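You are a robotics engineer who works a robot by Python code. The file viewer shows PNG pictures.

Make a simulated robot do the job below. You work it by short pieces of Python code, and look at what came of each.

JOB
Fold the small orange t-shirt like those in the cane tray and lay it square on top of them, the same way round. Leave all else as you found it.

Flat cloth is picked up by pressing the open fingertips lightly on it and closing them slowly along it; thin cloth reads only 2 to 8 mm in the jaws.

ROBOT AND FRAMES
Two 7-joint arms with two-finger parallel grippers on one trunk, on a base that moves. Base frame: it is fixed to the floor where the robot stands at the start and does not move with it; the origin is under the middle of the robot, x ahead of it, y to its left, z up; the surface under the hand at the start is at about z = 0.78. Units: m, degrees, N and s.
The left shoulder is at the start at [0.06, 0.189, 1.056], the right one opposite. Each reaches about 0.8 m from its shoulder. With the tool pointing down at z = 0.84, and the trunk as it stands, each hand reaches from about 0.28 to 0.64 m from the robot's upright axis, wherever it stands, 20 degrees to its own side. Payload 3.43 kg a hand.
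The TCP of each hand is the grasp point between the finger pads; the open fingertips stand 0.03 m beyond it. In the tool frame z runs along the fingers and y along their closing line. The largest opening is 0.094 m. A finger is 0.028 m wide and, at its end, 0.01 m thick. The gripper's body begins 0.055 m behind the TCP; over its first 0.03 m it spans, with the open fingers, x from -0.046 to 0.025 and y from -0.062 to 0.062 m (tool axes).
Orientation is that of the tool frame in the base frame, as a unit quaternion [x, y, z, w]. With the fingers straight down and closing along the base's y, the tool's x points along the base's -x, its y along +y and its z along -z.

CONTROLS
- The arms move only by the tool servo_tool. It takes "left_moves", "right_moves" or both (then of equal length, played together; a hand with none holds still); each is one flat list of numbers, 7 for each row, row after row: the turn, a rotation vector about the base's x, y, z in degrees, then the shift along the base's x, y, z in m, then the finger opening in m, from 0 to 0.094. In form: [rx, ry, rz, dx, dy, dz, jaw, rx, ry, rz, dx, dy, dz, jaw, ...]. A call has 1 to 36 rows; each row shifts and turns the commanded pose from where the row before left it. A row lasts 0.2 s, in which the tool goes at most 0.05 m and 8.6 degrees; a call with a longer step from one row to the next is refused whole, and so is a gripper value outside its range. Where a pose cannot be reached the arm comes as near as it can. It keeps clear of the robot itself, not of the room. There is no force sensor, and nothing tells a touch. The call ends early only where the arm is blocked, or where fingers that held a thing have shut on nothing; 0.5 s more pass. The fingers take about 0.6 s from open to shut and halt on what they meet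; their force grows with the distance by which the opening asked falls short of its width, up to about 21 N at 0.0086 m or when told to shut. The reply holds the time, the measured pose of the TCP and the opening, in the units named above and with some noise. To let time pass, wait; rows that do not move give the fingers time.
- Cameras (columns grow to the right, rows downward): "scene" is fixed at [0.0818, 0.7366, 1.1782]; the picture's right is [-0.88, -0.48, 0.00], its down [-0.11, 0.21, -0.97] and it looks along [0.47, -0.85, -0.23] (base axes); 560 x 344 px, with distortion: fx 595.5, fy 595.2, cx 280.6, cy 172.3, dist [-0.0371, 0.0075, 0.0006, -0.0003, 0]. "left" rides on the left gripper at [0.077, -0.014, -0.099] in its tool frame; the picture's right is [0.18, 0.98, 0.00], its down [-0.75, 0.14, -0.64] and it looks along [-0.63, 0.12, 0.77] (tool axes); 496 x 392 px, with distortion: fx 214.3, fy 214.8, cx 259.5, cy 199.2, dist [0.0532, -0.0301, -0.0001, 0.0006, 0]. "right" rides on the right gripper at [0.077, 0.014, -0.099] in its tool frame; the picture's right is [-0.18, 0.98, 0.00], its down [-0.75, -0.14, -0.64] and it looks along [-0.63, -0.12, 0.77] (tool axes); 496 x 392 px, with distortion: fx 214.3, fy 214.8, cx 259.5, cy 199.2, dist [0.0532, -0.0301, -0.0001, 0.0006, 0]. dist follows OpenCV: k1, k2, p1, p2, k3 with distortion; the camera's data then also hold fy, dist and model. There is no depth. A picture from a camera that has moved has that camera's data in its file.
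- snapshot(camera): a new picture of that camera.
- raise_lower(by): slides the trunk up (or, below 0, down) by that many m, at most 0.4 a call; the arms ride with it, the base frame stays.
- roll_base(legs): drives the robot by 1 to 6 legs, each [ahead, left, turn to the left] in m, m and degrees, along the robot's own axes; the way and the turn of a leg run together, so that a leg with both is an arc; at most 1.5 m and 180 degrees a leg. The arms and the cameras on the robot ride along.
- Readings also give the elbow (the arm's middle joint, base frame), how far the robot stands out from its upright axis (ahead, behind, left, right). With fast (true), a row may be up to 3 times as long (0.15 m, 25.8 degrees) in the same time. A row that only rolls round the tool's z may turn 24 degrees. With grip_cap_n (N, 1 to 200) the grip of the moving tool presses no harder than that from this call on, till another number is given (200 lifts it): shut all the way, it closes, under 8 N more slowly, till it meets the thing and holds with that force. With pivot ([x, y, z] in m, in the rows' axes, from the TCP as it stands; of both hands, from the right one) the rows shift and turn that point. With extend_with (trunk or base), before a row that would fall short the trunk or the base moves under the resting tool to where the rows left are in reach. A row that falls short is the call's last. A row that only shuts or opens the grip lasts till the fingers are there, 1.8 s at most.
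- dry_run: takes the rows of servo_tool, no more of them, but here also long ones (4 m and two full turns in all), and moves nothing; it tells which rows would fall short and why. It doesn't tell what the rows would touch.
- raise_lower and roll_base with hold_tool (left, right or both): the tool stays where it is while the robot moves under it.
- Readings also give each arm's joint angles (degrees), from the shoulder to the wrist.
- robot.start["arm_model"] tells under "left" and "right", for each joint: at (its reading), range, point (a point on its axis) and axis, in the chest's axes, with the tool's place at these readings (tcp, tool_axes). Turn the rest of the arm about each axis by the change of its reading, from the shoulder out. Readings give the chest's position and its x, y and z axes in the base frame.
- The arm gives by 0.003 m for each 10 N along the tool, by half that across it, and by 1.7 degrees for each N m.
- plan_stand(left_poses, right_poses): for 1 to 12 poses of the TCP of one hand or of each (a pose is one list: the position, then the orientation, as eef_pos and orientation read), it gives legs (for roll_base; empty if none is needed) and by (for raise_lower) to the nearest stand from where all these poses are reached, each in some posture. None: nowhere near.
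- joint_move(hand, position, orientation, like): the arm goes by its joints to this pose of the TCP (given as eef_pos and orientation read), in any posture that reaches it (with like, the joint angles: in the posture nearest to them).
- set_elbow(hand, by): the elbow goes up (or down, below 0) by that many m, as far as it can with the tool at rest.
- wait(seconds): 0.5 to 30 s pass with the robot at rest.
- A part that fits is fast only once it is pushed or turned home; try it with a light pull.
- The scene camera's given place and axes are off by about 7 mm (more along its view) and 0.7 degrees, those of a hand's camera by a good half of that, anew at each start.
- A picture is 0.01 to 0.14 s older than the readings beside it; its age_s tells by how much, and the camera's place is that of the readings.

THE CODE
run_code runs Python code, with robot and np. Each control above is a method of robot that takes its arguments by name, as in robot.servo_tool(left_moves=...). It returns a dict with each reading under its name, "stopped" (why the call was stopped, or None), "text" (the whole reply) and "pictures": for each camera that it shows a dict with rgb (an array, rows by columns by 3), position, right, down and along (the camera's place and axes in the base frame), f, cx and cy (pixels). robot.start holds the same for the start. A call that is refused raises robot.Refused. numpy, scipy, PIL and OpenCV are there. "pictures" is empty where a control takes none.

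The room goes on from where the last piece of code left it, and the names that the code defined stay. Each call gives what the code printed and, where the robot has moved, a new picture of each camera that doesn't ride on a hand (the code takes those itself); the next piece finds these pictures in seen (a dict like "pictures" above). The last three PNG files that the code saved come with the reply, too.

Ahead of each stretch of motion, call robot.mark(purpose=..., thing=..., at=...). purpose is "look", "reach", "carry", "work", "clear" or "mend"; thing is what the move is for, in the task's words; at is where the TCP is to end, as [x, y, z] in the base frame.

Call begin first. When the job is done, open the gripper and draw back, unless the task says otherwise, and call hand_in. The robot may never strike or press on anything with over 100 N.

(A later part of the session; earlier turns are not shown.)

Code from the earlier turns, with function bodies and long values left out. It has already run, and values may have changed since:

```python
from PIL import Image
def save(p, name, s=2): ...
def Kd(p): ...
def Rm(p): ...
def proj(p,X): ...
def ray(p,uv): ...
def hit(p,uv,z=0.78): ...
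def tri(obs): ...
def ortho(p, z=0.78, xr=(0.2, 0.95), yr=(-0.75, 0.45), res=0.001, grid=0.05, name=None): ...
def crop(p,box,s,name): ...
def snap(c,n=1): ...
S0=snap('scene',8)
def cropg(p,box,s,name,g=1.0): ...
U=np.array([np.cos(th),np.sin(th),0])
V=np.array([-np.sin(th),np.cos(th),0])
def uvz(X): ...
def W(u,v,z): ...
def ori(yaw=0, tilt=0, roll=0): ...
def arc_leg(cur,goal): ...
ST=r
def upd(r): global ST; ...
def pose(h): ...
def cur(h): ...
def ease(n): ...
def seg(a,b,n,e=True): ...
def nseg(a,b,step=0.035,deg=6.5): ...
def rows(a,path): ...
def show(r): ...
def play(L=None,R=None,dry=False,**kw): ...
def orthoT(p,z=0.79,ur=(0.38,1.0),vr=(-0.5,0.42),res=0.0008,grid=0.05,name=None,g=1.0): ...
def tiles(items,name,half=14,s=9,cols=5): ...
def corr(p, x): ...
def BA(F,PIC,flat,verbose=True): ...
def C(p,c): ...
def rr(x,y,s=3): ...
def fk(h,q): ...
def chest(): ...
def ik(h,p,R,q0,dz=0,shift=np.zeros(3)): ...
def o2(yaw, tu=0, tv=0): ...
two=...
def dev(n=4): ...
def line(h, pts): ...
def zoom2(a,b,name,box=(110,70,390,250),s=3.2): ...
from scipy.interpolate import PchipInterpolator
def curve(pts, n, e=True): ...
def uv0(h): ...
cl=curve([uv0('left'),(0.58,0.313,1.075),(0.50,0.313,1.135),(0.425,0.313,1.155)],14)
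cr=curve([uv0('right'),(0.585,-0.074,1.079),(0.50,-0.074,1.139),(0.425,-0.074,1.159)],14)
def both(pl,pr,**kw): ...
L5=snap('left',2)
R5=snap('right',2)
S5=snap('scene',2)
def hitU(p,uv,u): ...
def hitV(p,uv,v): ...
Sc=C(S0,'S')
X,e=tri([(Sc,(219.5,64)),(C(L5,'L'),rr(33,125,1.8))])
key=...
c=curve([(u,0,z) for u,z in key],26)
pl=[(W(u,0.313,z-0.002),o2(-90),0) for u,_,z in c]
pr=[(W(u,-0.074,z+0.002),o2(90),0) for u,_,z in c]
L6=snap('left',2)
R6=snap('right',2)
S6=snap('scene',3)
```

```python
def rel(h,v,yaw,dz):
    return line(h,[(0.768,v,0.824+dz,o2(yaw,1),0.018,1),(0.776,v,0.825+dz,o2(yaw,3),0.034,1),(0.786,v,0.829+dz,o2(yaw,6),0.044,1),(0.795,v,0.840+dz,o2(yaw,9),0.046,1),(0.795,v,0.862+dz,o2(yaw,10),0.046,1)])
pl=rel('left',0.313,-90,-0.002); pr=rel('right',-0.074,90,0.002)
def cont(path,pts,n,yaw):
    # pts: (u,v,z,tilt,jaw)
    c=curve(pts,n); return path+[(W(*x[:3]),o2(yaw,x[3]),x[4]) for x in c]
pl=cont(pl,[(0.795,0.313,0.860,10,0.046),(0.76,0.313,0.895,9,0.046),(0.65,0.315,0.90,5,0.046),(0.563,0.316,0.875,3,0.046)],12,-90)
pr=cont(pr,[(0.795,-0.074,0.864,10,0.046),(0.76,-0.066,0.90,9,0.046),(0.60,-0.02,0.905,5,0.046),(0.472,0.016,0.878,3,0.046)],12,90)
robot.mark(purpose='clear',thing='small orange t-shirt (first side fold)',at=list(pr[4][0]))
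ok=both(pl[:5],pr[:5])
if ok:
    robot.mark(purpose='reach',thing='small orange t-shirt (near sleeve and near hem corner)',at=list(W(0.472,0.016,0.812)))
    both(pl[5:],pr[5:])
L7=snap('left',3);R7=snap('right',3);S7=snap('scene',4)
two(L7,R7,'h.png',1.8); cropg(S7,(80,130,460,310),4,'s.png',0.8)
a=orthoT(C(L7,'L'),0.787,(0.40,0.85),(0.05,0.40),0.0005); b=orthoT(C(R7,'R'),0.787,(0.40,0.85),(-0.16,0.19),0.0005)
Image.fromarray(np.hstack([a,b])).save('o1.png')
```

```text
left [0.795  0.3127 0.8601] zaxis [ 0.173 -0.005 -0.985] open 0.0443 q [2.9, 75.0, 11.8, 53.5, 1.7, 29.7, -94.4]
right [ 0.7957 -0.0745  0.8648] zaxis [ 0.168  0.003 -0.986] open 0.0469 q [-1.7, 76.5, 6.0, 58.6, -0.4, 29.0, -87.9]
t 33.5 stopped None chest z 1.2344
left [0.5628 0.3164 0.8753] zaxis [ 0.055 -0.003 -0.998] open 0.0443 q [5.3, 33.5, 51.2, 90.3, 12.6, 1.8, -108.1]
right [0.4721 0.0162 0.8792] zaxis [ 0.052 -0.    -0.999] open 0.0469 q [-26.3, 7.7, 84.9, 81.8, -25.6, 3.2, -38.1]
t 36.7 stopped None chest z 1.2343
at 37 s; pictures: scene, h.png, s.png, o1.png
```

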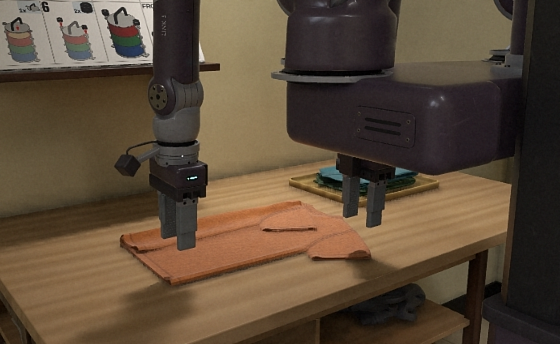

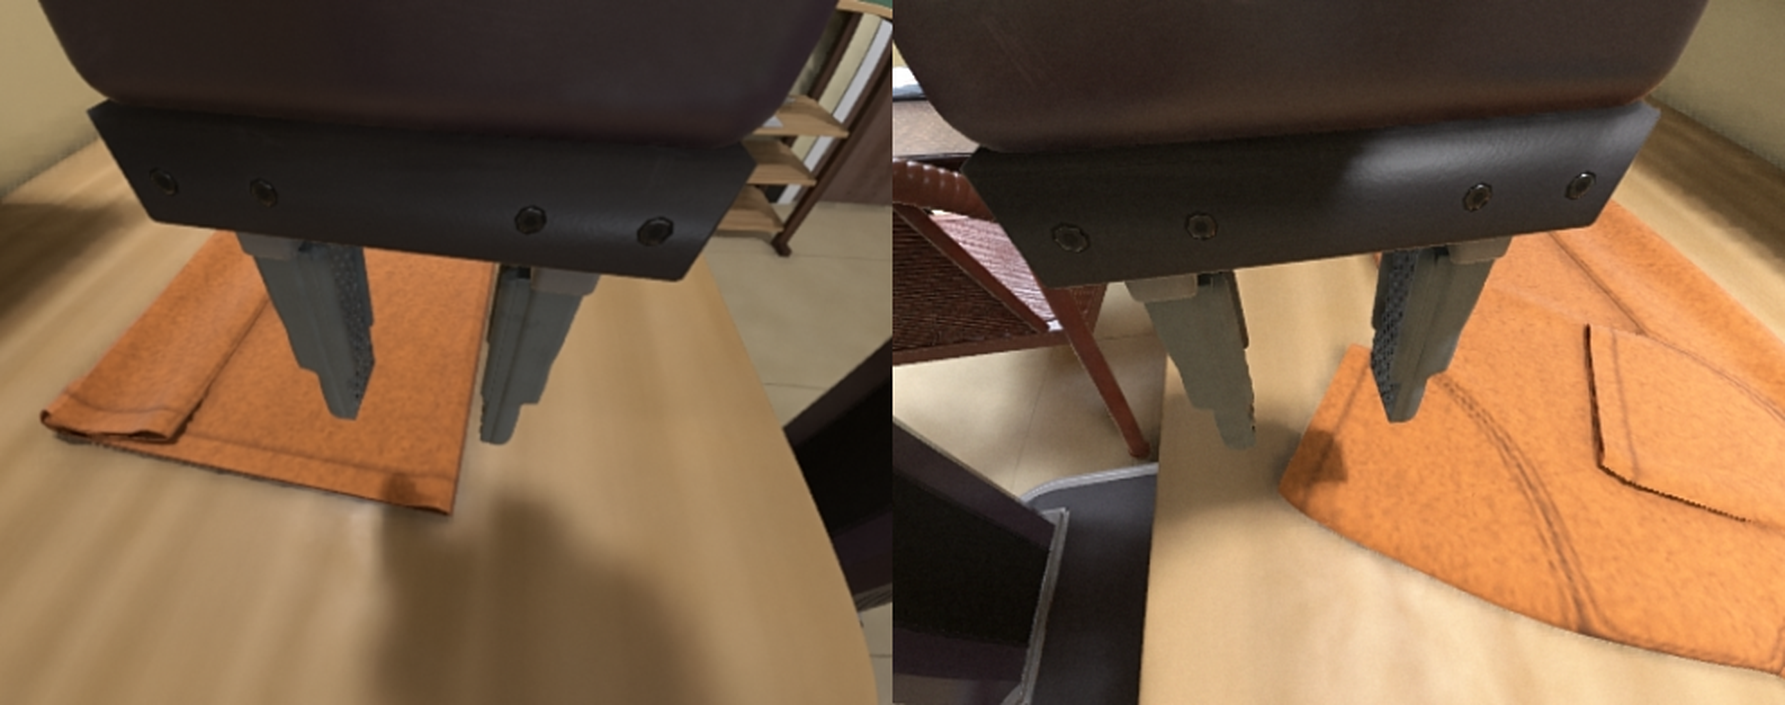

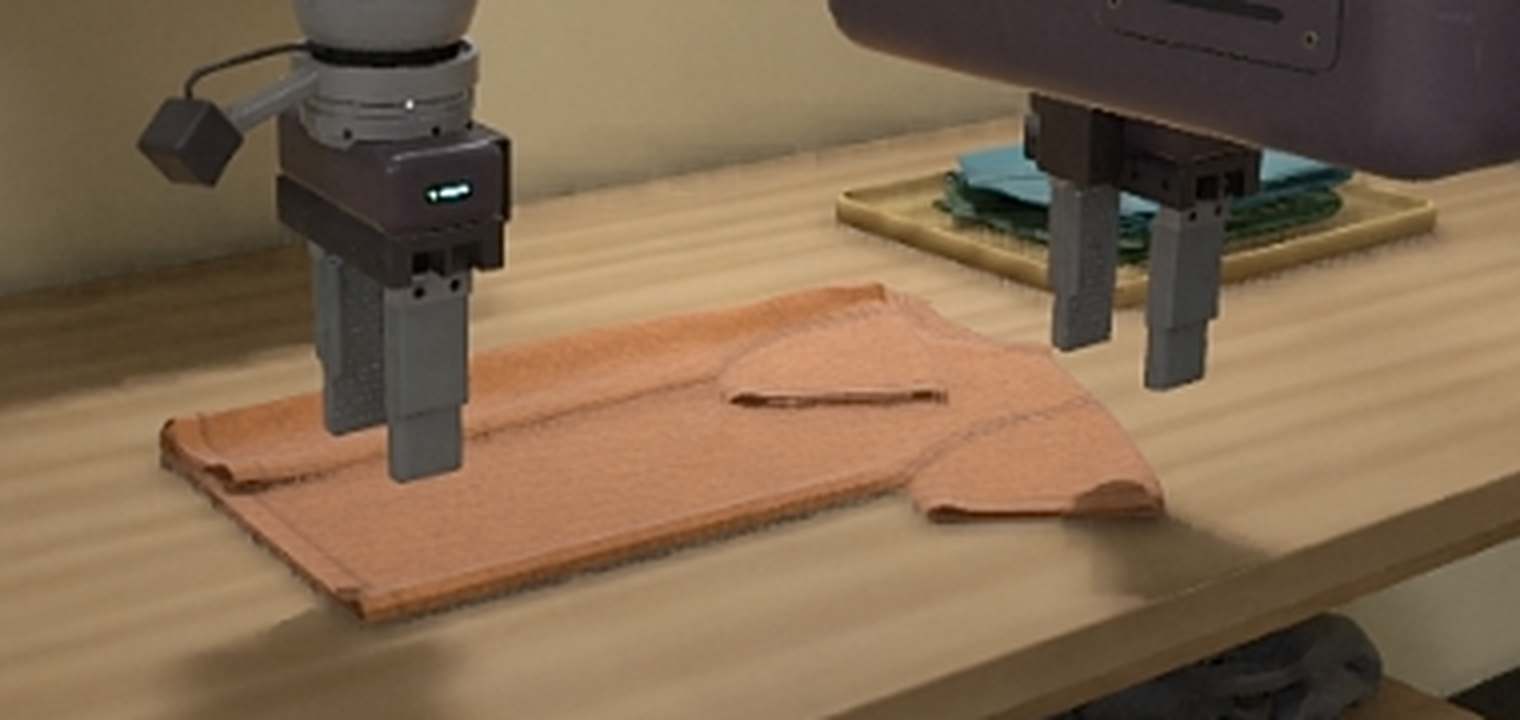

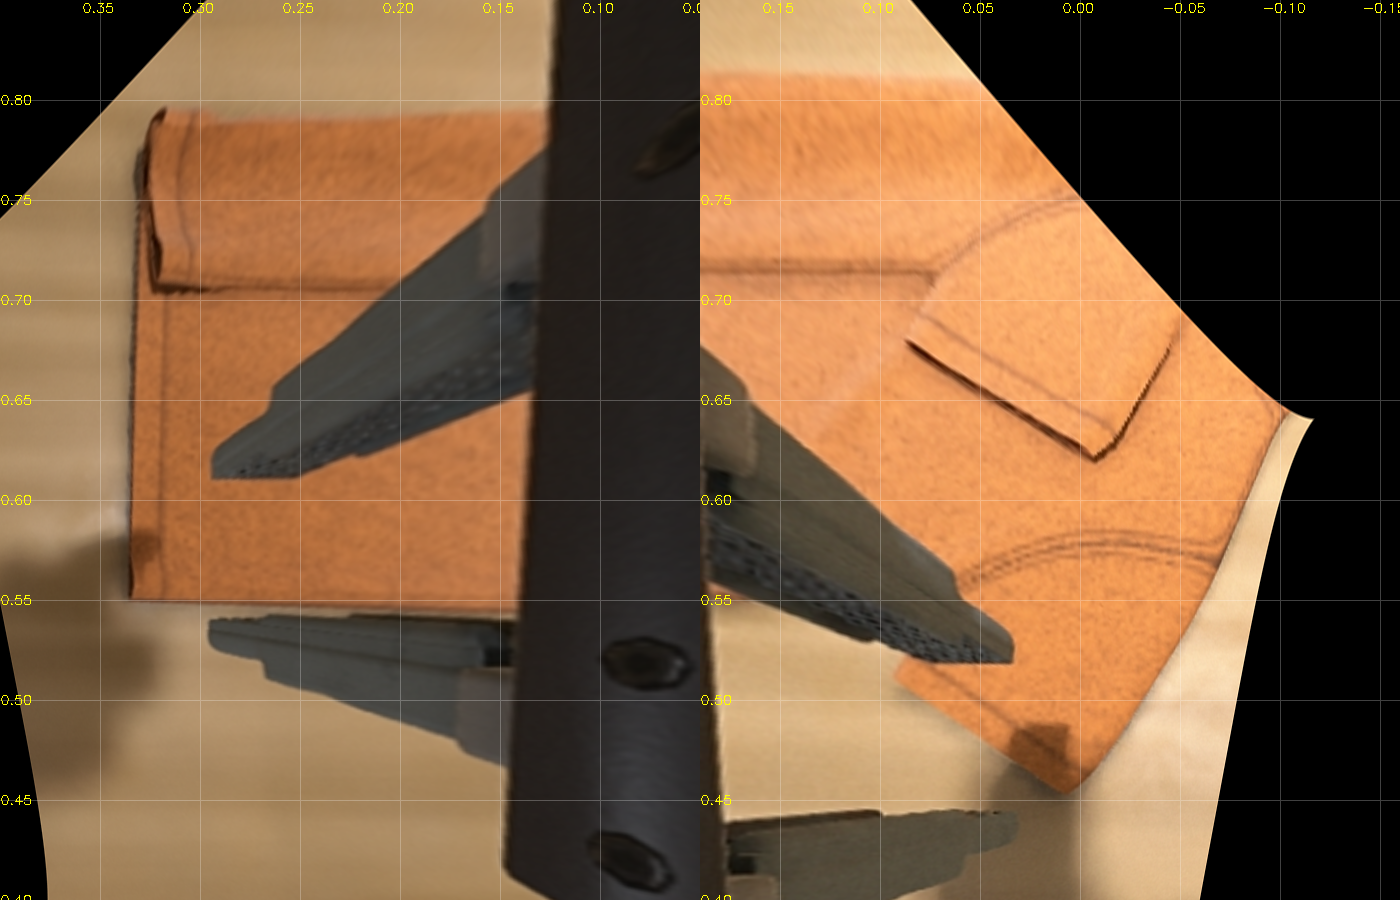

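```python
X,e=tri([(C(S7,'S'),(120.7,237)),(C(L7,'L'),rr(42,413,1.8))]); print('far fold at hem',uvz(X),e)
X,e=tri([(C(S7,'S'),(171,283.5)),(C(L7,'L'),rr(453,514,1.8))]); print('near hem',uvz(X),e)
X,e=tri([(C(S7,'S'),(315.5,229.5)),(C(R7,'R'),rr(1600-893,470,1.8))]); print('sleeve1 tip',uvz(X),e)
b0=dev(1)
pl=line('left',[(0.555,0.319,0.826,o2(-90,3),0.046,2),(0.555,0.319,0.808,o2(-90,3),0.046,3)])
pr=line('right',[(0.469,0.016,0.830,o2(90,3),0.046,2),(0.469,0.016,0.8115,o2(90,3),0.046,3)])
both(pl,pr); dev(1)
zoom2(snap('left',2),snap('right',2),'z.png')
```

```text
far fold at hem [[0.78  0.325 0.799]] [array([0.6, 0.1]), array([ 1.4, -0.7])]
near hem [[0.549 0.338 0.794]] [array([ 0.8, -0.3]), array([ 0.7, -1.6])]
sleeve1 tip [[ 0.619 -0.009  0.789]] [array([0.4, 0.5]), array([-0.9,  0.9])]
dev mm (u,v,z,sd) {'left': array([-1.1,  2.3,  1.2,  0. ]), 'right': array([-1.4, -0.6,  2.7,  0. ])}
left [0.5558 0.3188 0.8103] zaxis [ 0.05   0.001 -0.999] open 0.0464 q [5.9, 40.0, 64.4, 71.4, 15.5, 1.2, -111.4]
right [0.4697 0.016  0.8131] zaxis [ 0.052 -0.    -0.999] open 0.0469 q [-26.5, 19.3, 96.2, 59.7, -33.9, 2.5, -29.5]
t 38.3 stopped None chest z 1.2344
dev mm (u,v,z,sd) {'left': array([0. , 1.7, 3.4, 0. ]), 'right': array([-0.6, -0.7,  2.9,  0. ])}
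at 38 s; pictures: scene, z.png
```

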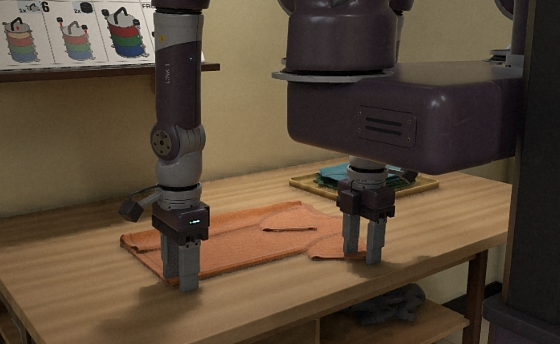

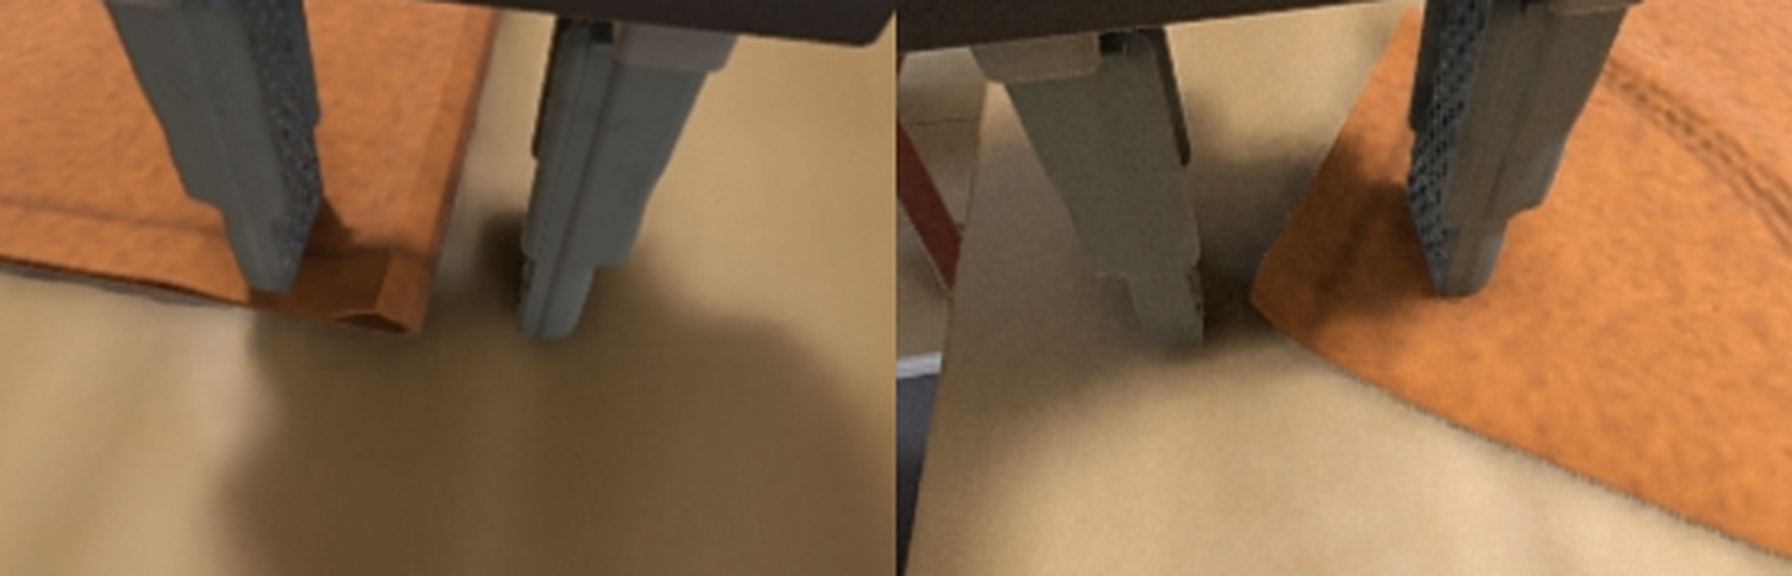

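```python
js=[0.046,0.040,0.034,0.028,0.022,0.016,0.010,0.0,0.0]
sh=[(0.046-max(j,0.005))/2*0.9 for j in js]
pl=[(W(0.555+s,0.319,0.808),o2(-90,3),j) for s,j in zip(sh,js)]
pr=[(W(0.469+s,0.016,0.809),o2(90,3),j) for s,j in zip(sh,js)]
both(pl,pr); dev(1)
zoom2(snap('left',2),snap('right',2),'z.png')
```

```text
left [0.5729 0.3194 0.8108] zaxis [ 0.053  0.001 -0.999] open 0.003 q [5.6, 46.5, 53.1, 76.4, 12.5, 0.9, -108.1]
right [0.4873 0.0166 0.813 ] zaxis [ 0.05   0.003 -0.999] open 0.0036 q [-24.5, 25.1, 87.7, 63.0, -35.0, 1.9, -30.4]
t 40.3 stopped None chest z 1.2345
dev mm (u,v,z,sd) {'left': array([-0.9,  2.1,  3.9,  0. ]), 'right': array([-1.5, -0.6,  5.1,  0. ])}
at 40 s; pictures: scene, z.png
```

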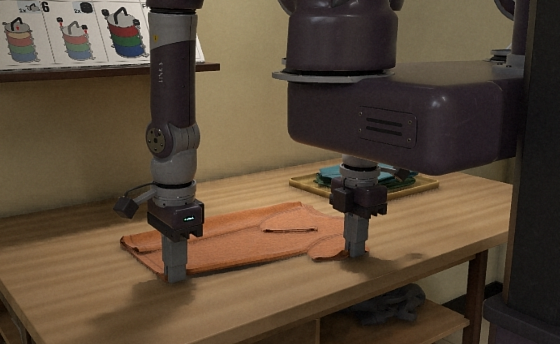

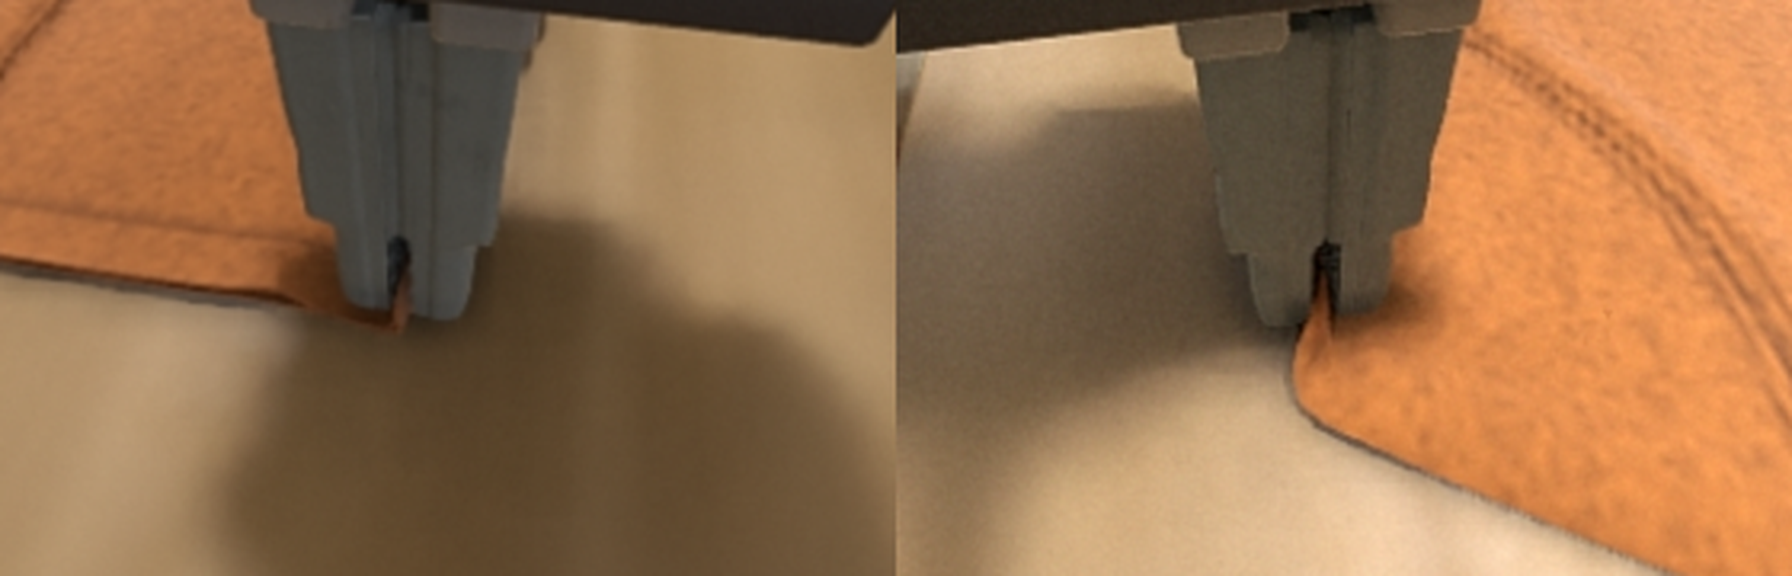

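```python
n=20; s=ease(n); a=np.pi*s
def arcpath(u0,u1,v0,v1,z0,z1,hgt,yaw,t0,t1):
    out=[]
    for ai,si in zip(a,s):
        f=(1-np.cos(ai))/2; t=t0+(t1-t0)*f; R=o2(yaw,t)
        tip=W(u0+(u1-u0)*f,v0+(v1-v0)*f,z0+(z1-z0)*f+hgt*np.sin(ai))
        out.append((tip-R.apply([0,0,0.03]),R,0))
    return out
pl=arcpath(0.575,0.662,0.319,0.316,0.781,0.794,0.030,-90,3,-12)
pr=arcpath(0.489,0.740,0.016,0.011,0.783,0.802,0.092,90,3,-2)
robot.mark(purpose='work',thing='small orange t-shirt: fold the second side in',at=list(pr[-1][0]))
both(pl,pr)
L8=snap('left',3);R8=snap('right',3);S8=snap('scene',4)
two(L8,R8,'h.png',1.8); cropg(S8,(80,130,460,310),4,'s.png',0.8)
a1=orthoT(C(L8,'L'),0.79,(0.50,0.85),(0.05,0.40),0.0005); b1=orthoT(C(R8,'R'),0.79,(0.50,0.85),(-0.16,0.19),0.0005)
c1=orthoT(C(S8,'S'),0.79,(0.50,0.85),(-0.25,0.45),0.0005)
Image.fromarray(np.vstack([np.hstack([a1,b1])[:,:1400],c1[:,:1400]])).save('o1.png')
```

```text
left [0.6691 0.3165 0.8233] zaxis [-0.201  0.    -0.98 ] open 0.0029 q [3.5, 76.5, 8.0, 69.7, -1.2, 37.2, -92.4]
right [0.7424 0.0116 0.8327] zaxis [-0.036 -0.    -0.999] open 0.0036 q [-11.3, 88.6, -8.4, 62.6, 0.6, 39.1, -79.1]
t 45.1 stopped None chest z 1.2365
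at 45 s; pictures: scene, h.png, s.png, o1.png
```

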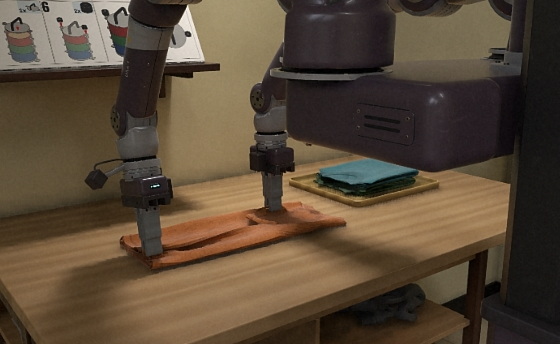

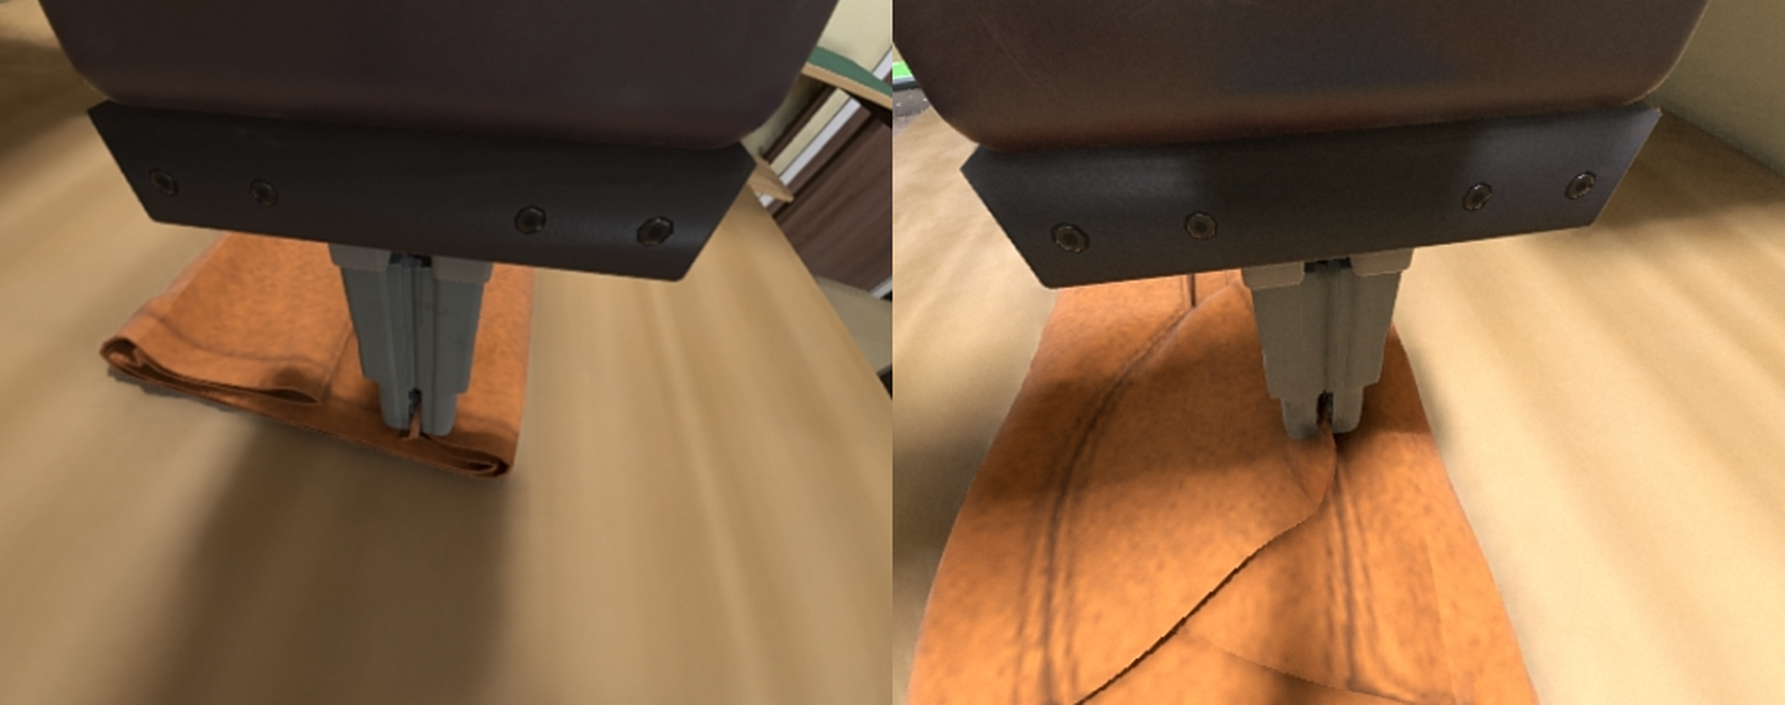

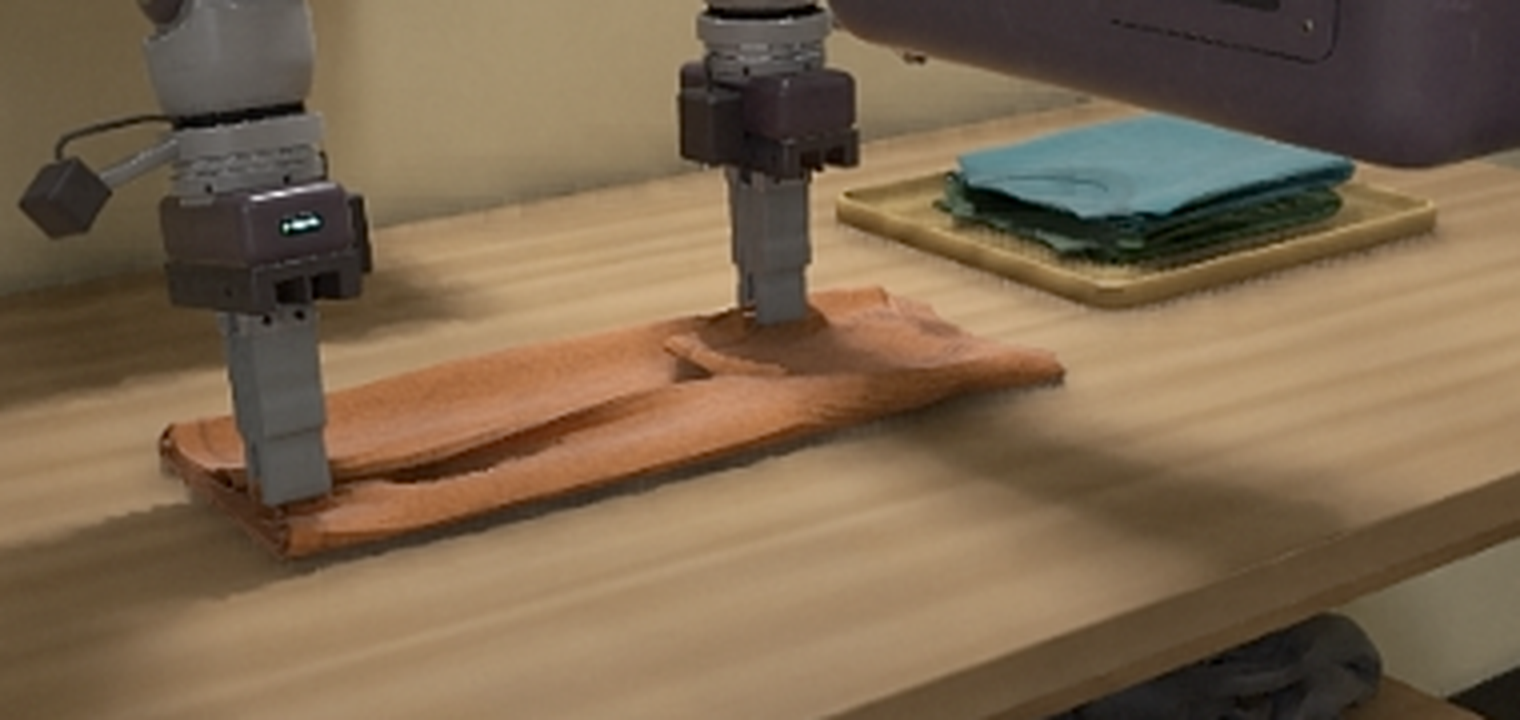

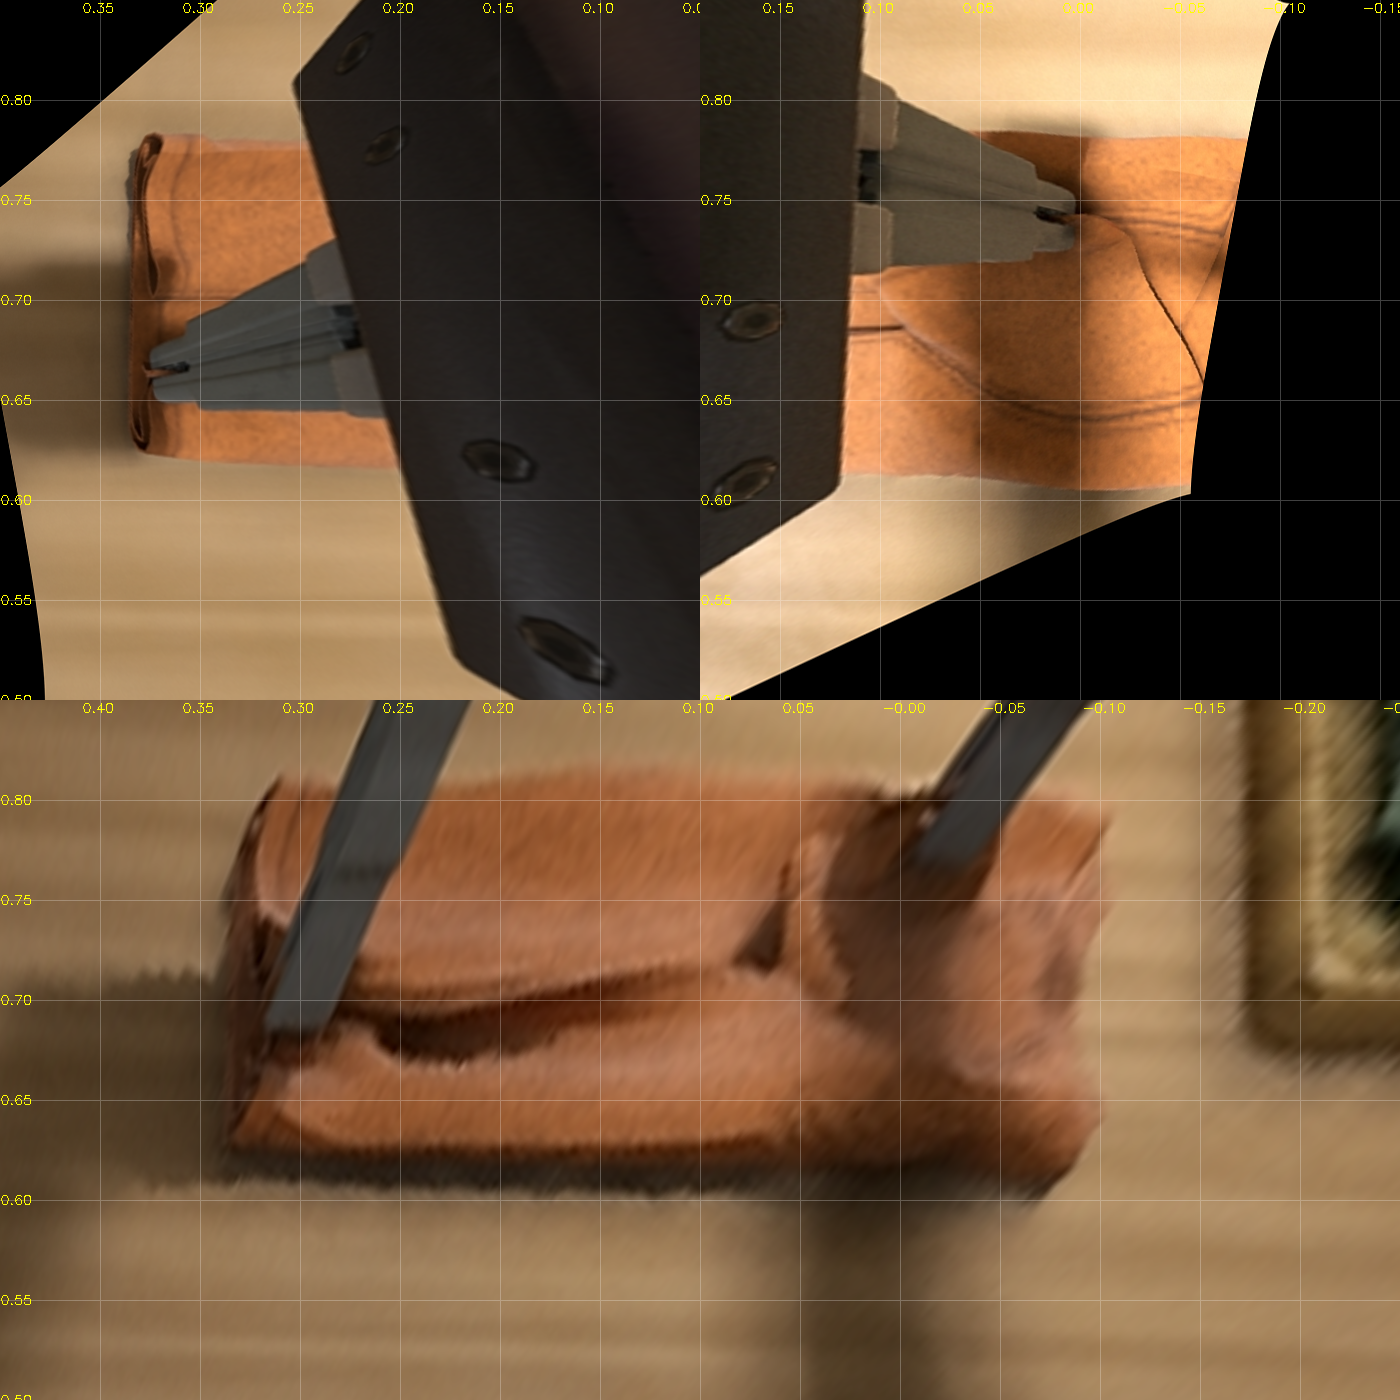

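```python
pl=line('left',[(0.668,0.316,0.823,o2(-90,-12),0.0,1),(0.674,0.316,0.824,o2(-90,-12),0.016,1),(0.681,0.316,0.828,o2(-90,-11),0.028,1),(0.690,0.316,0.835,o2(-90,-9),0.034,1),(0.696,0.316,0.850,o2(-90,-6),0.038,1),(0.696,0.310,0.875,o2(-90,-2),0.044,1)])
pr=line('right',[(0.748,0.011,0.831,o2(90,-2),0.0,1),(0.754,0.011,0.832,o2(90,-1),0.016,1),(0.761,0.011,0.835,o2(90,1),0.028,1),(0.771,0.011,0.841,o2(90,3),0.034,1),(0.778,0.011,0.856,o2(90,6),0.038,1),(0.775,0.008,0.882,o2(90,9),0.044,1)])
robot.mark(purpose='clear',thing='small orange t-shirt (second side fold)',at=list(pr[-1][0]))
both(pl,pr)
L9=snap('left',3);R9=snap('right',3);S9=snap('scene',4)
two(L9,R9,'h.png',1.8); cropg(S9,(80,130,460,310),4,'s.png',0.8)
a1=orthoT(C(L9,'L'),0.79,(0.50,0.85),(0.05,0.40),0.0005); b1=orthoT(C(R9,'R'),0.79,(0.50,0.85),(-0.16,0.19),0.0005)
c1=orthoT(C(S9,'S'),0.79,(0.50,0.85),(-0.25,0.45),0.0005)
Image.fromarray(np.vstack([np.hstack([a1,b1])[:,:1400],c1[:,:1400]])).save('o1.png')
```

```text
left [0.697  0.3106 0.8747] zaxis [-0.034 -0.002 -0.999] open 0.0443 q [2.8, 65.5, 10.1, 78.0, 0.0, 28.2, -92.8]
right [0.7758 0.0088 0.8834] zaxis [ 0.156  0.003 -0.988] open 0.0435 q [-11.1, 78.6, -6.7, 71.8, -3.7, 27.4, -75.6]
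t 47.0 stopped None chest z 1.2365
at 47 s; pictures: scene, h.png, s.png, o1.png
```

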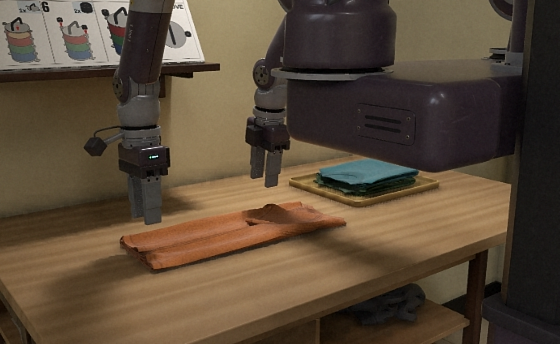

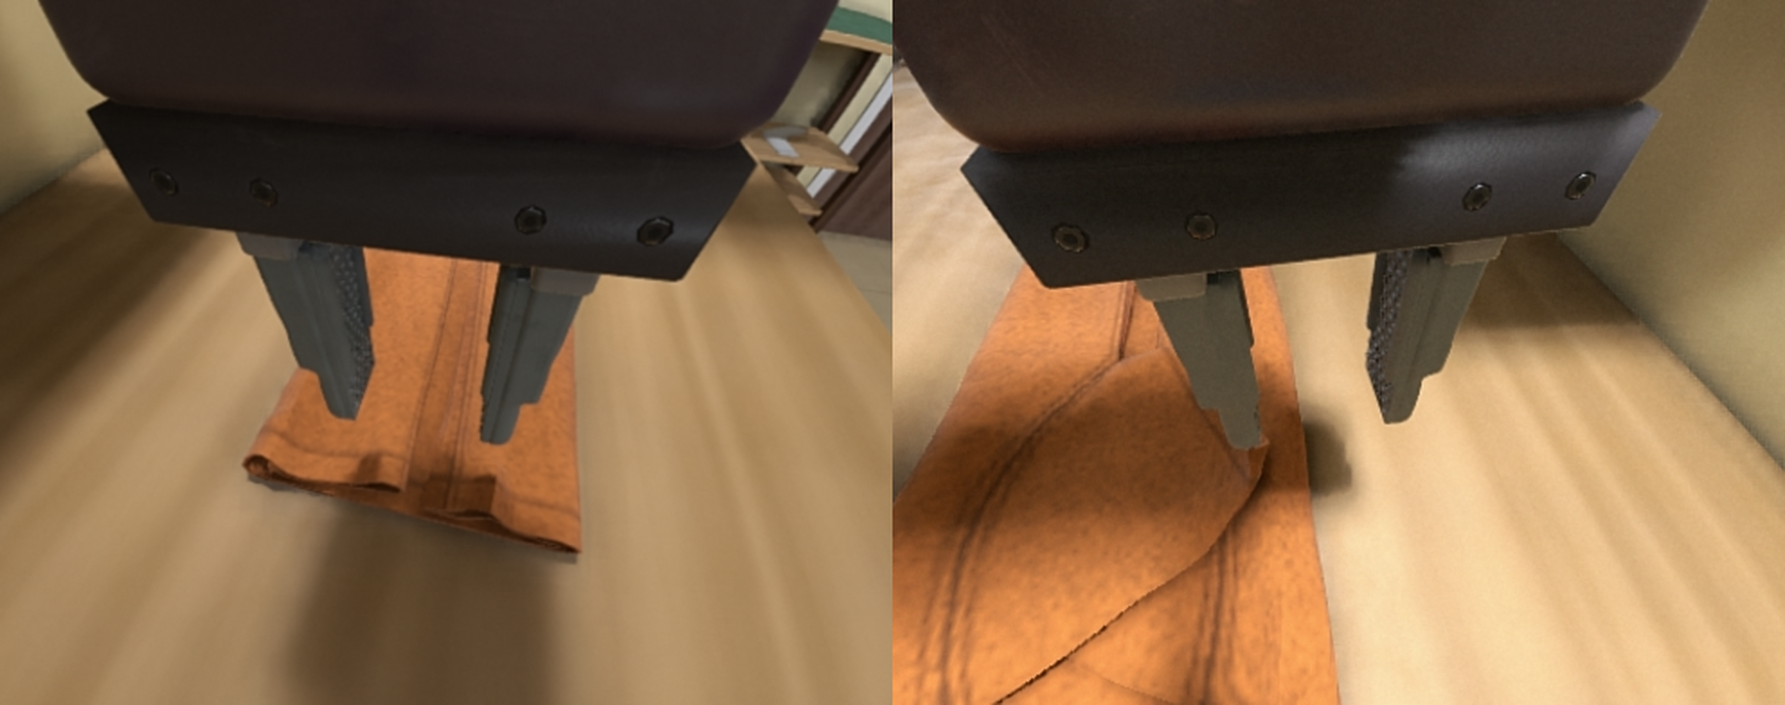

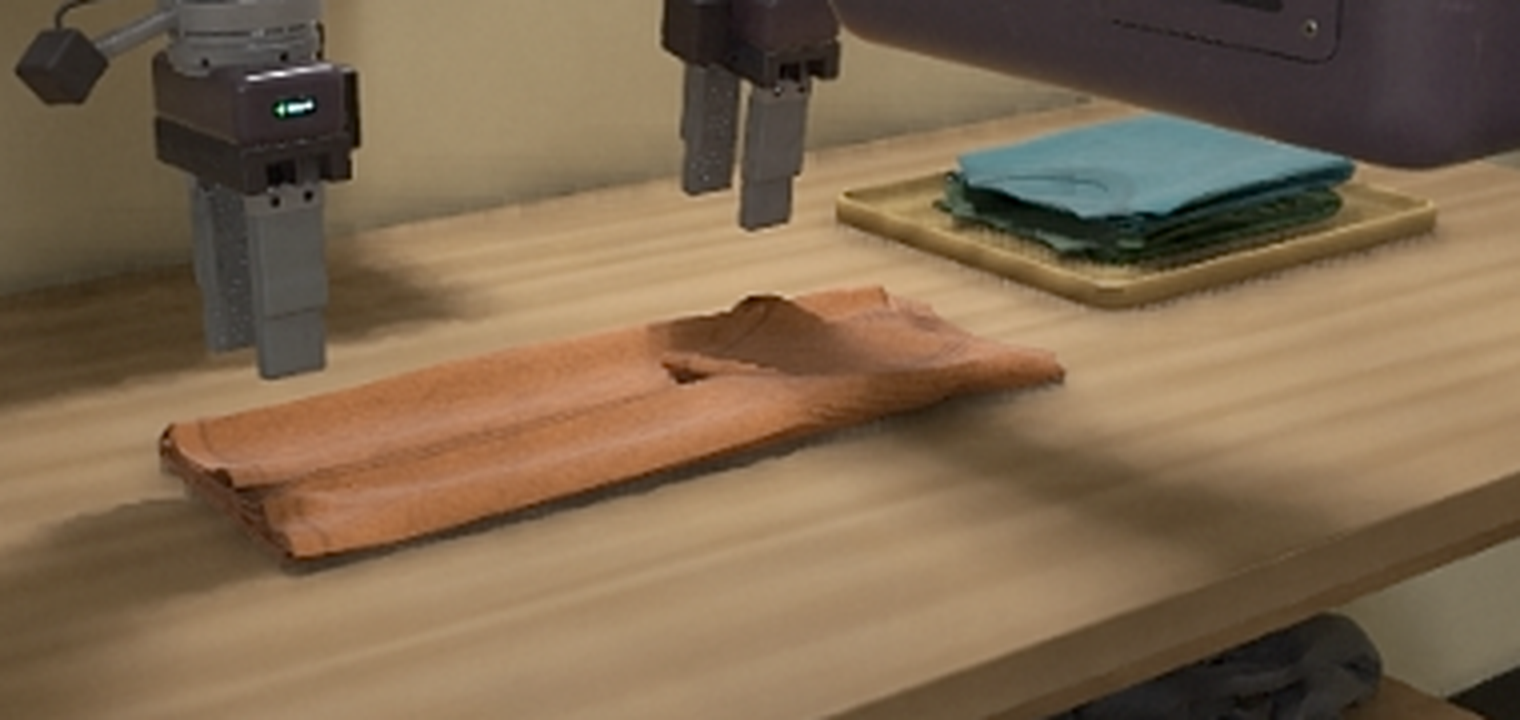

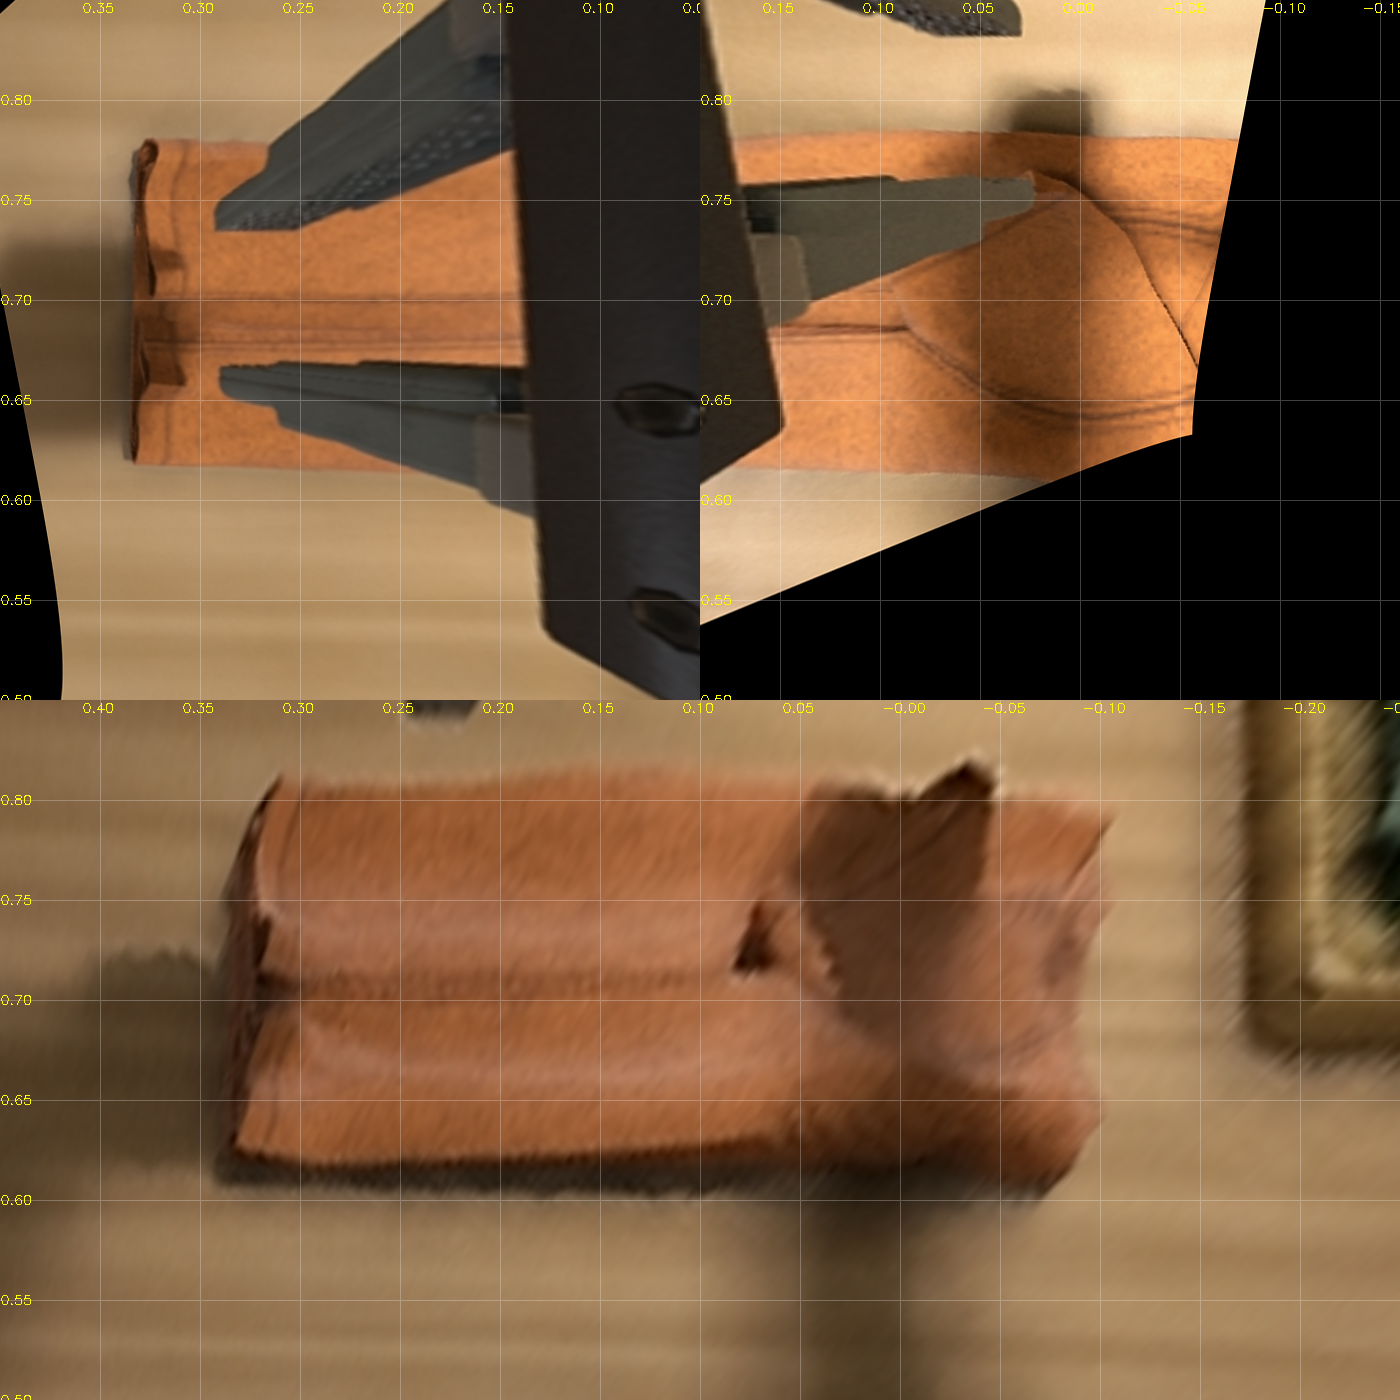

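```python
def o3(yaw,tu=0,tv=0):
    # yaw about the tool's own axis, then sideways lean (tv>0: fingers point left), then forward lean
    return o2(yaw,tu,tv)
def body_pts(h,q,c,A):
    x,M,J=fk(h,q); x=A@x+c; M=A@M; J=J@A.T+c
    S=[]
    for a,b,r in [(J[1],J[2],0.06),(J[2],J[3],0.055),(J[3],J[5],0.048),(J[5],J[6],0.048),(J[6],x-0.11*M[:,2],0.042)]:
        for s in np.linspace(0,1,8): S.append((*(a+(b-a)*s),r))
    sg=-1 if h=='left' else 1
    for bx in (-0.035,0.012):
        for by in (-0.05,0,0.05):
            for bz in (-0.067,-0.10): S.append((*(x+M@[bx,by,bz]),0.014))
    S.append((*(x+M@[-0.045,0,-0.10]),0.02)); S.append((*(x+M@[0.082,0.014*sg,-0.104]),0.024)); S.append((*(x+M@[0.055,0.008*sg,-0.125]),0.015))
    for bz in (-0.04,-0.01,0.016): S.append((*(x+M@[0,0,bz]),0.016))
    return np.array(S)
def check(PL,PR,shift=np.zeros(3),dz=0,ql=None,qr=None,verbose=True):
    ql=np.array(ST['left_joint angles']) if ql is None else ql; qr=np.array(ST['right_joint angles']) if qr is None else qr
    c,A=chest(); c=c+shift+[0,0,dz]; worst=9
    for i,(a,b) in enumerate(zip(PL,PR)):
        ql,el,_=ik('left',a[0],a[1],ql,dz,shift); qr,er,_=ik('right',b[0],b[1],qr,dz,shift)
        Sl=body_pts('left',ql,c,A); Sr=body_pts('right',qr,c,A)
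        D=np.linalg.norm(Sl[:,None,:3]-Sr[None,:,:3],axis=2)-Sl[:,3][:,None]-Sr[:,3][None]
        k=np.unravel_index(D.argmin(),D.shape)
        Sa=np.vstack([Sl,Sr]); uu=Sa[:,:3]@U; vv=Sa[:,:3]@V
        sh=np.linalg.norm(np.c_[np.maximum(0.865-uu,0),np.maximum(0.04-vv,0),np.maximum(1.07-Sa[:,2],0)],axis=1)-Sa[:,3]
        if verbose: print(i,'err %.1f %.1f gap %.3f'%(el,er,D.min()),tuple(int(x) for x in k),'shelf %.3f'%sh.min(),ql.round(),qr.round())
    return ql,qr
def tipPose(u,v,z,R,j): return (W(u,v,z)-R.apply([0,0,0.03]),R,j)
def h1(n=9,tf=(15,8),tn=(28,22),yaw=(-190,-168),tv=(5,-10)):
    PL=[];PR=[]
    for a in np.linspace(0,np.pi,n):
        f=(1-np.cos(a))/2; z=0.787+0.012*f+0.13*np.sin(a); L=lambda x:x[0]+(x[1]-x[0])*f
        PL.append(tipPose(0.764,-0.06+0.35*f,z,o3(L(yaw),L(tf),L(tv)),0)); PR.append(tipPose(0.632,-0.05+0.33*f,z,o3(0,L(tn),L(tv)),0))
    return PL,PR
PL,PR=h1()
ql0=np.array([-40,70,10,60,0,30,-150.]); qr0=np.array([0,30,50,90,0,-20,0.])
for s in (0.06,0.09):
    print('shift',s); check(PL,PR,s*U,0,ql0,qr0)
```

```text
shift 0.06
0 err 0.0 0.0 gap 0.010 (19, 20) shelf 0.158 [ -43.   99.   -2.   32.  -20.   45. -133.] [ -5.  45.  64.  86.  -4. -43.   7.]
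1 err 0.0 0.0 gap 0.010 (18, 19) shelf 0.114 [ -42.   82.    4.   49.  -22.   38. -131.] [ -9.  34.  63.  96.  -0. -40.   8.]
2 err 0.0 0.0 gap 0.010 (18, 19) shelf 0.059 [ -38.   68.    9.   64.  -21.   31. -131.] [-19.  26.  58. 103.  11. -34.   8.]
3 err 0.0 0.0 gap 0.013 (15, 18) shelf 0.027 [ -31.   57.   13.   77.  -18.   24. -137.] [-32.  25.  49. 107.  31. -27.   1.]
4 err 0.0 0.0 gap 0.013 (13, 18) shelf 0.023 [ -22.   50.   15.   86.   -7.   17. -152.] [-43.  35.  30. 109.  60. -22. -17.]
5 err 0.0 0.0 gap 0.006 (14, 18) shelf 0.022 [ -12.   32.   53.   61.    8.   23. -171.] [-51.  48.  14. 105.  95. -22. -45.]
6 err 15.0 0.0 gap -0.031 (17, 20) shelf 0.034 [  -4.   29.   94.    5.    7.   43. -171.] [-56.  61.   6.  93. 119. -27. -65.]
7 err 31.9 0.0 gap -0.036 (15, 19) shelf 0.067 [  -0.   38.   90.    3.    7.   41. -171.] [-59.  73.   1.  80. 130. -32. -75.]
8 err 39.2 0.0 gap -0.023 (15, 18) shelf 0.087 [   1.   51.   82.    3.    7.   37. -171.] [-60.  84.  -1.  69. 134. -34. -78.]
shift 0.09
0 err 0.0 0.0 gap 0.005 (19, 19) shelf 0.158 [ -45.   89.    7.   43.  -24.   37. -126.] [ -6.  44.  68.  88.  -3. -48.   7.]
1 err 0.0 0.0 gap 0.003 (18, 19) shelf 0.114 [ -44.   75.   11.   55.  -25.   34. -125.] [-10.  32.  66.  99.   1. -46.   9.]
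2 err 0.0 0.0 gap 0.002 (15, 17) shelf 0.059 [ -40.   61.   16.   68.  -25.   27. -125.] [-22.  24.  61. 107.  12. -39.  11.]
3 err 0.0 0.0 gap 0.005 (15, 17) shelf 0.027 [ -33.   51.   19.   81.  -22.   20. -130.] [-36.  22.  52. 110.  31. -30.   6.]
4 err 0.0 0.0 gap 0.009 (13, 17) shelf 0.023 [ -23.   45.   20.   90.  -10.   13. -147.] [-48.  32.  34. 111.  59. -24. -11.]
5 err 0.0 0.0 gap 0.006 (14, 18) shelf 0.022 [ -12.   24.   61.   64.    9.   20. -171.] [-55.  46.  17. 107.  91. -23. -37.]
6 err 17.9 0.0 gap -0.021 (15, 19) shelf 0.034 [  -5.   19.   94.   24.    7.   34. -171.] [-60.  58.   8.  96. 116. -27. -58.]
7 err 34.6 0.0 gap -0.028 (15, 18) shelf 0.066 [  -1.   30.   94.   13.    7.   35. -171.] [-62.  71.   3.  84. 128. -31. -69.]
8 err 40.6 0.0 gap -0.027 (15, 18) shelf 0.087 [   1.   43.   92.    3.    6.   34. -171.] [-63.  81.   1.  73. 131. -33. -71.]
at 47 s; pictures: none, as the robot has not moved
```

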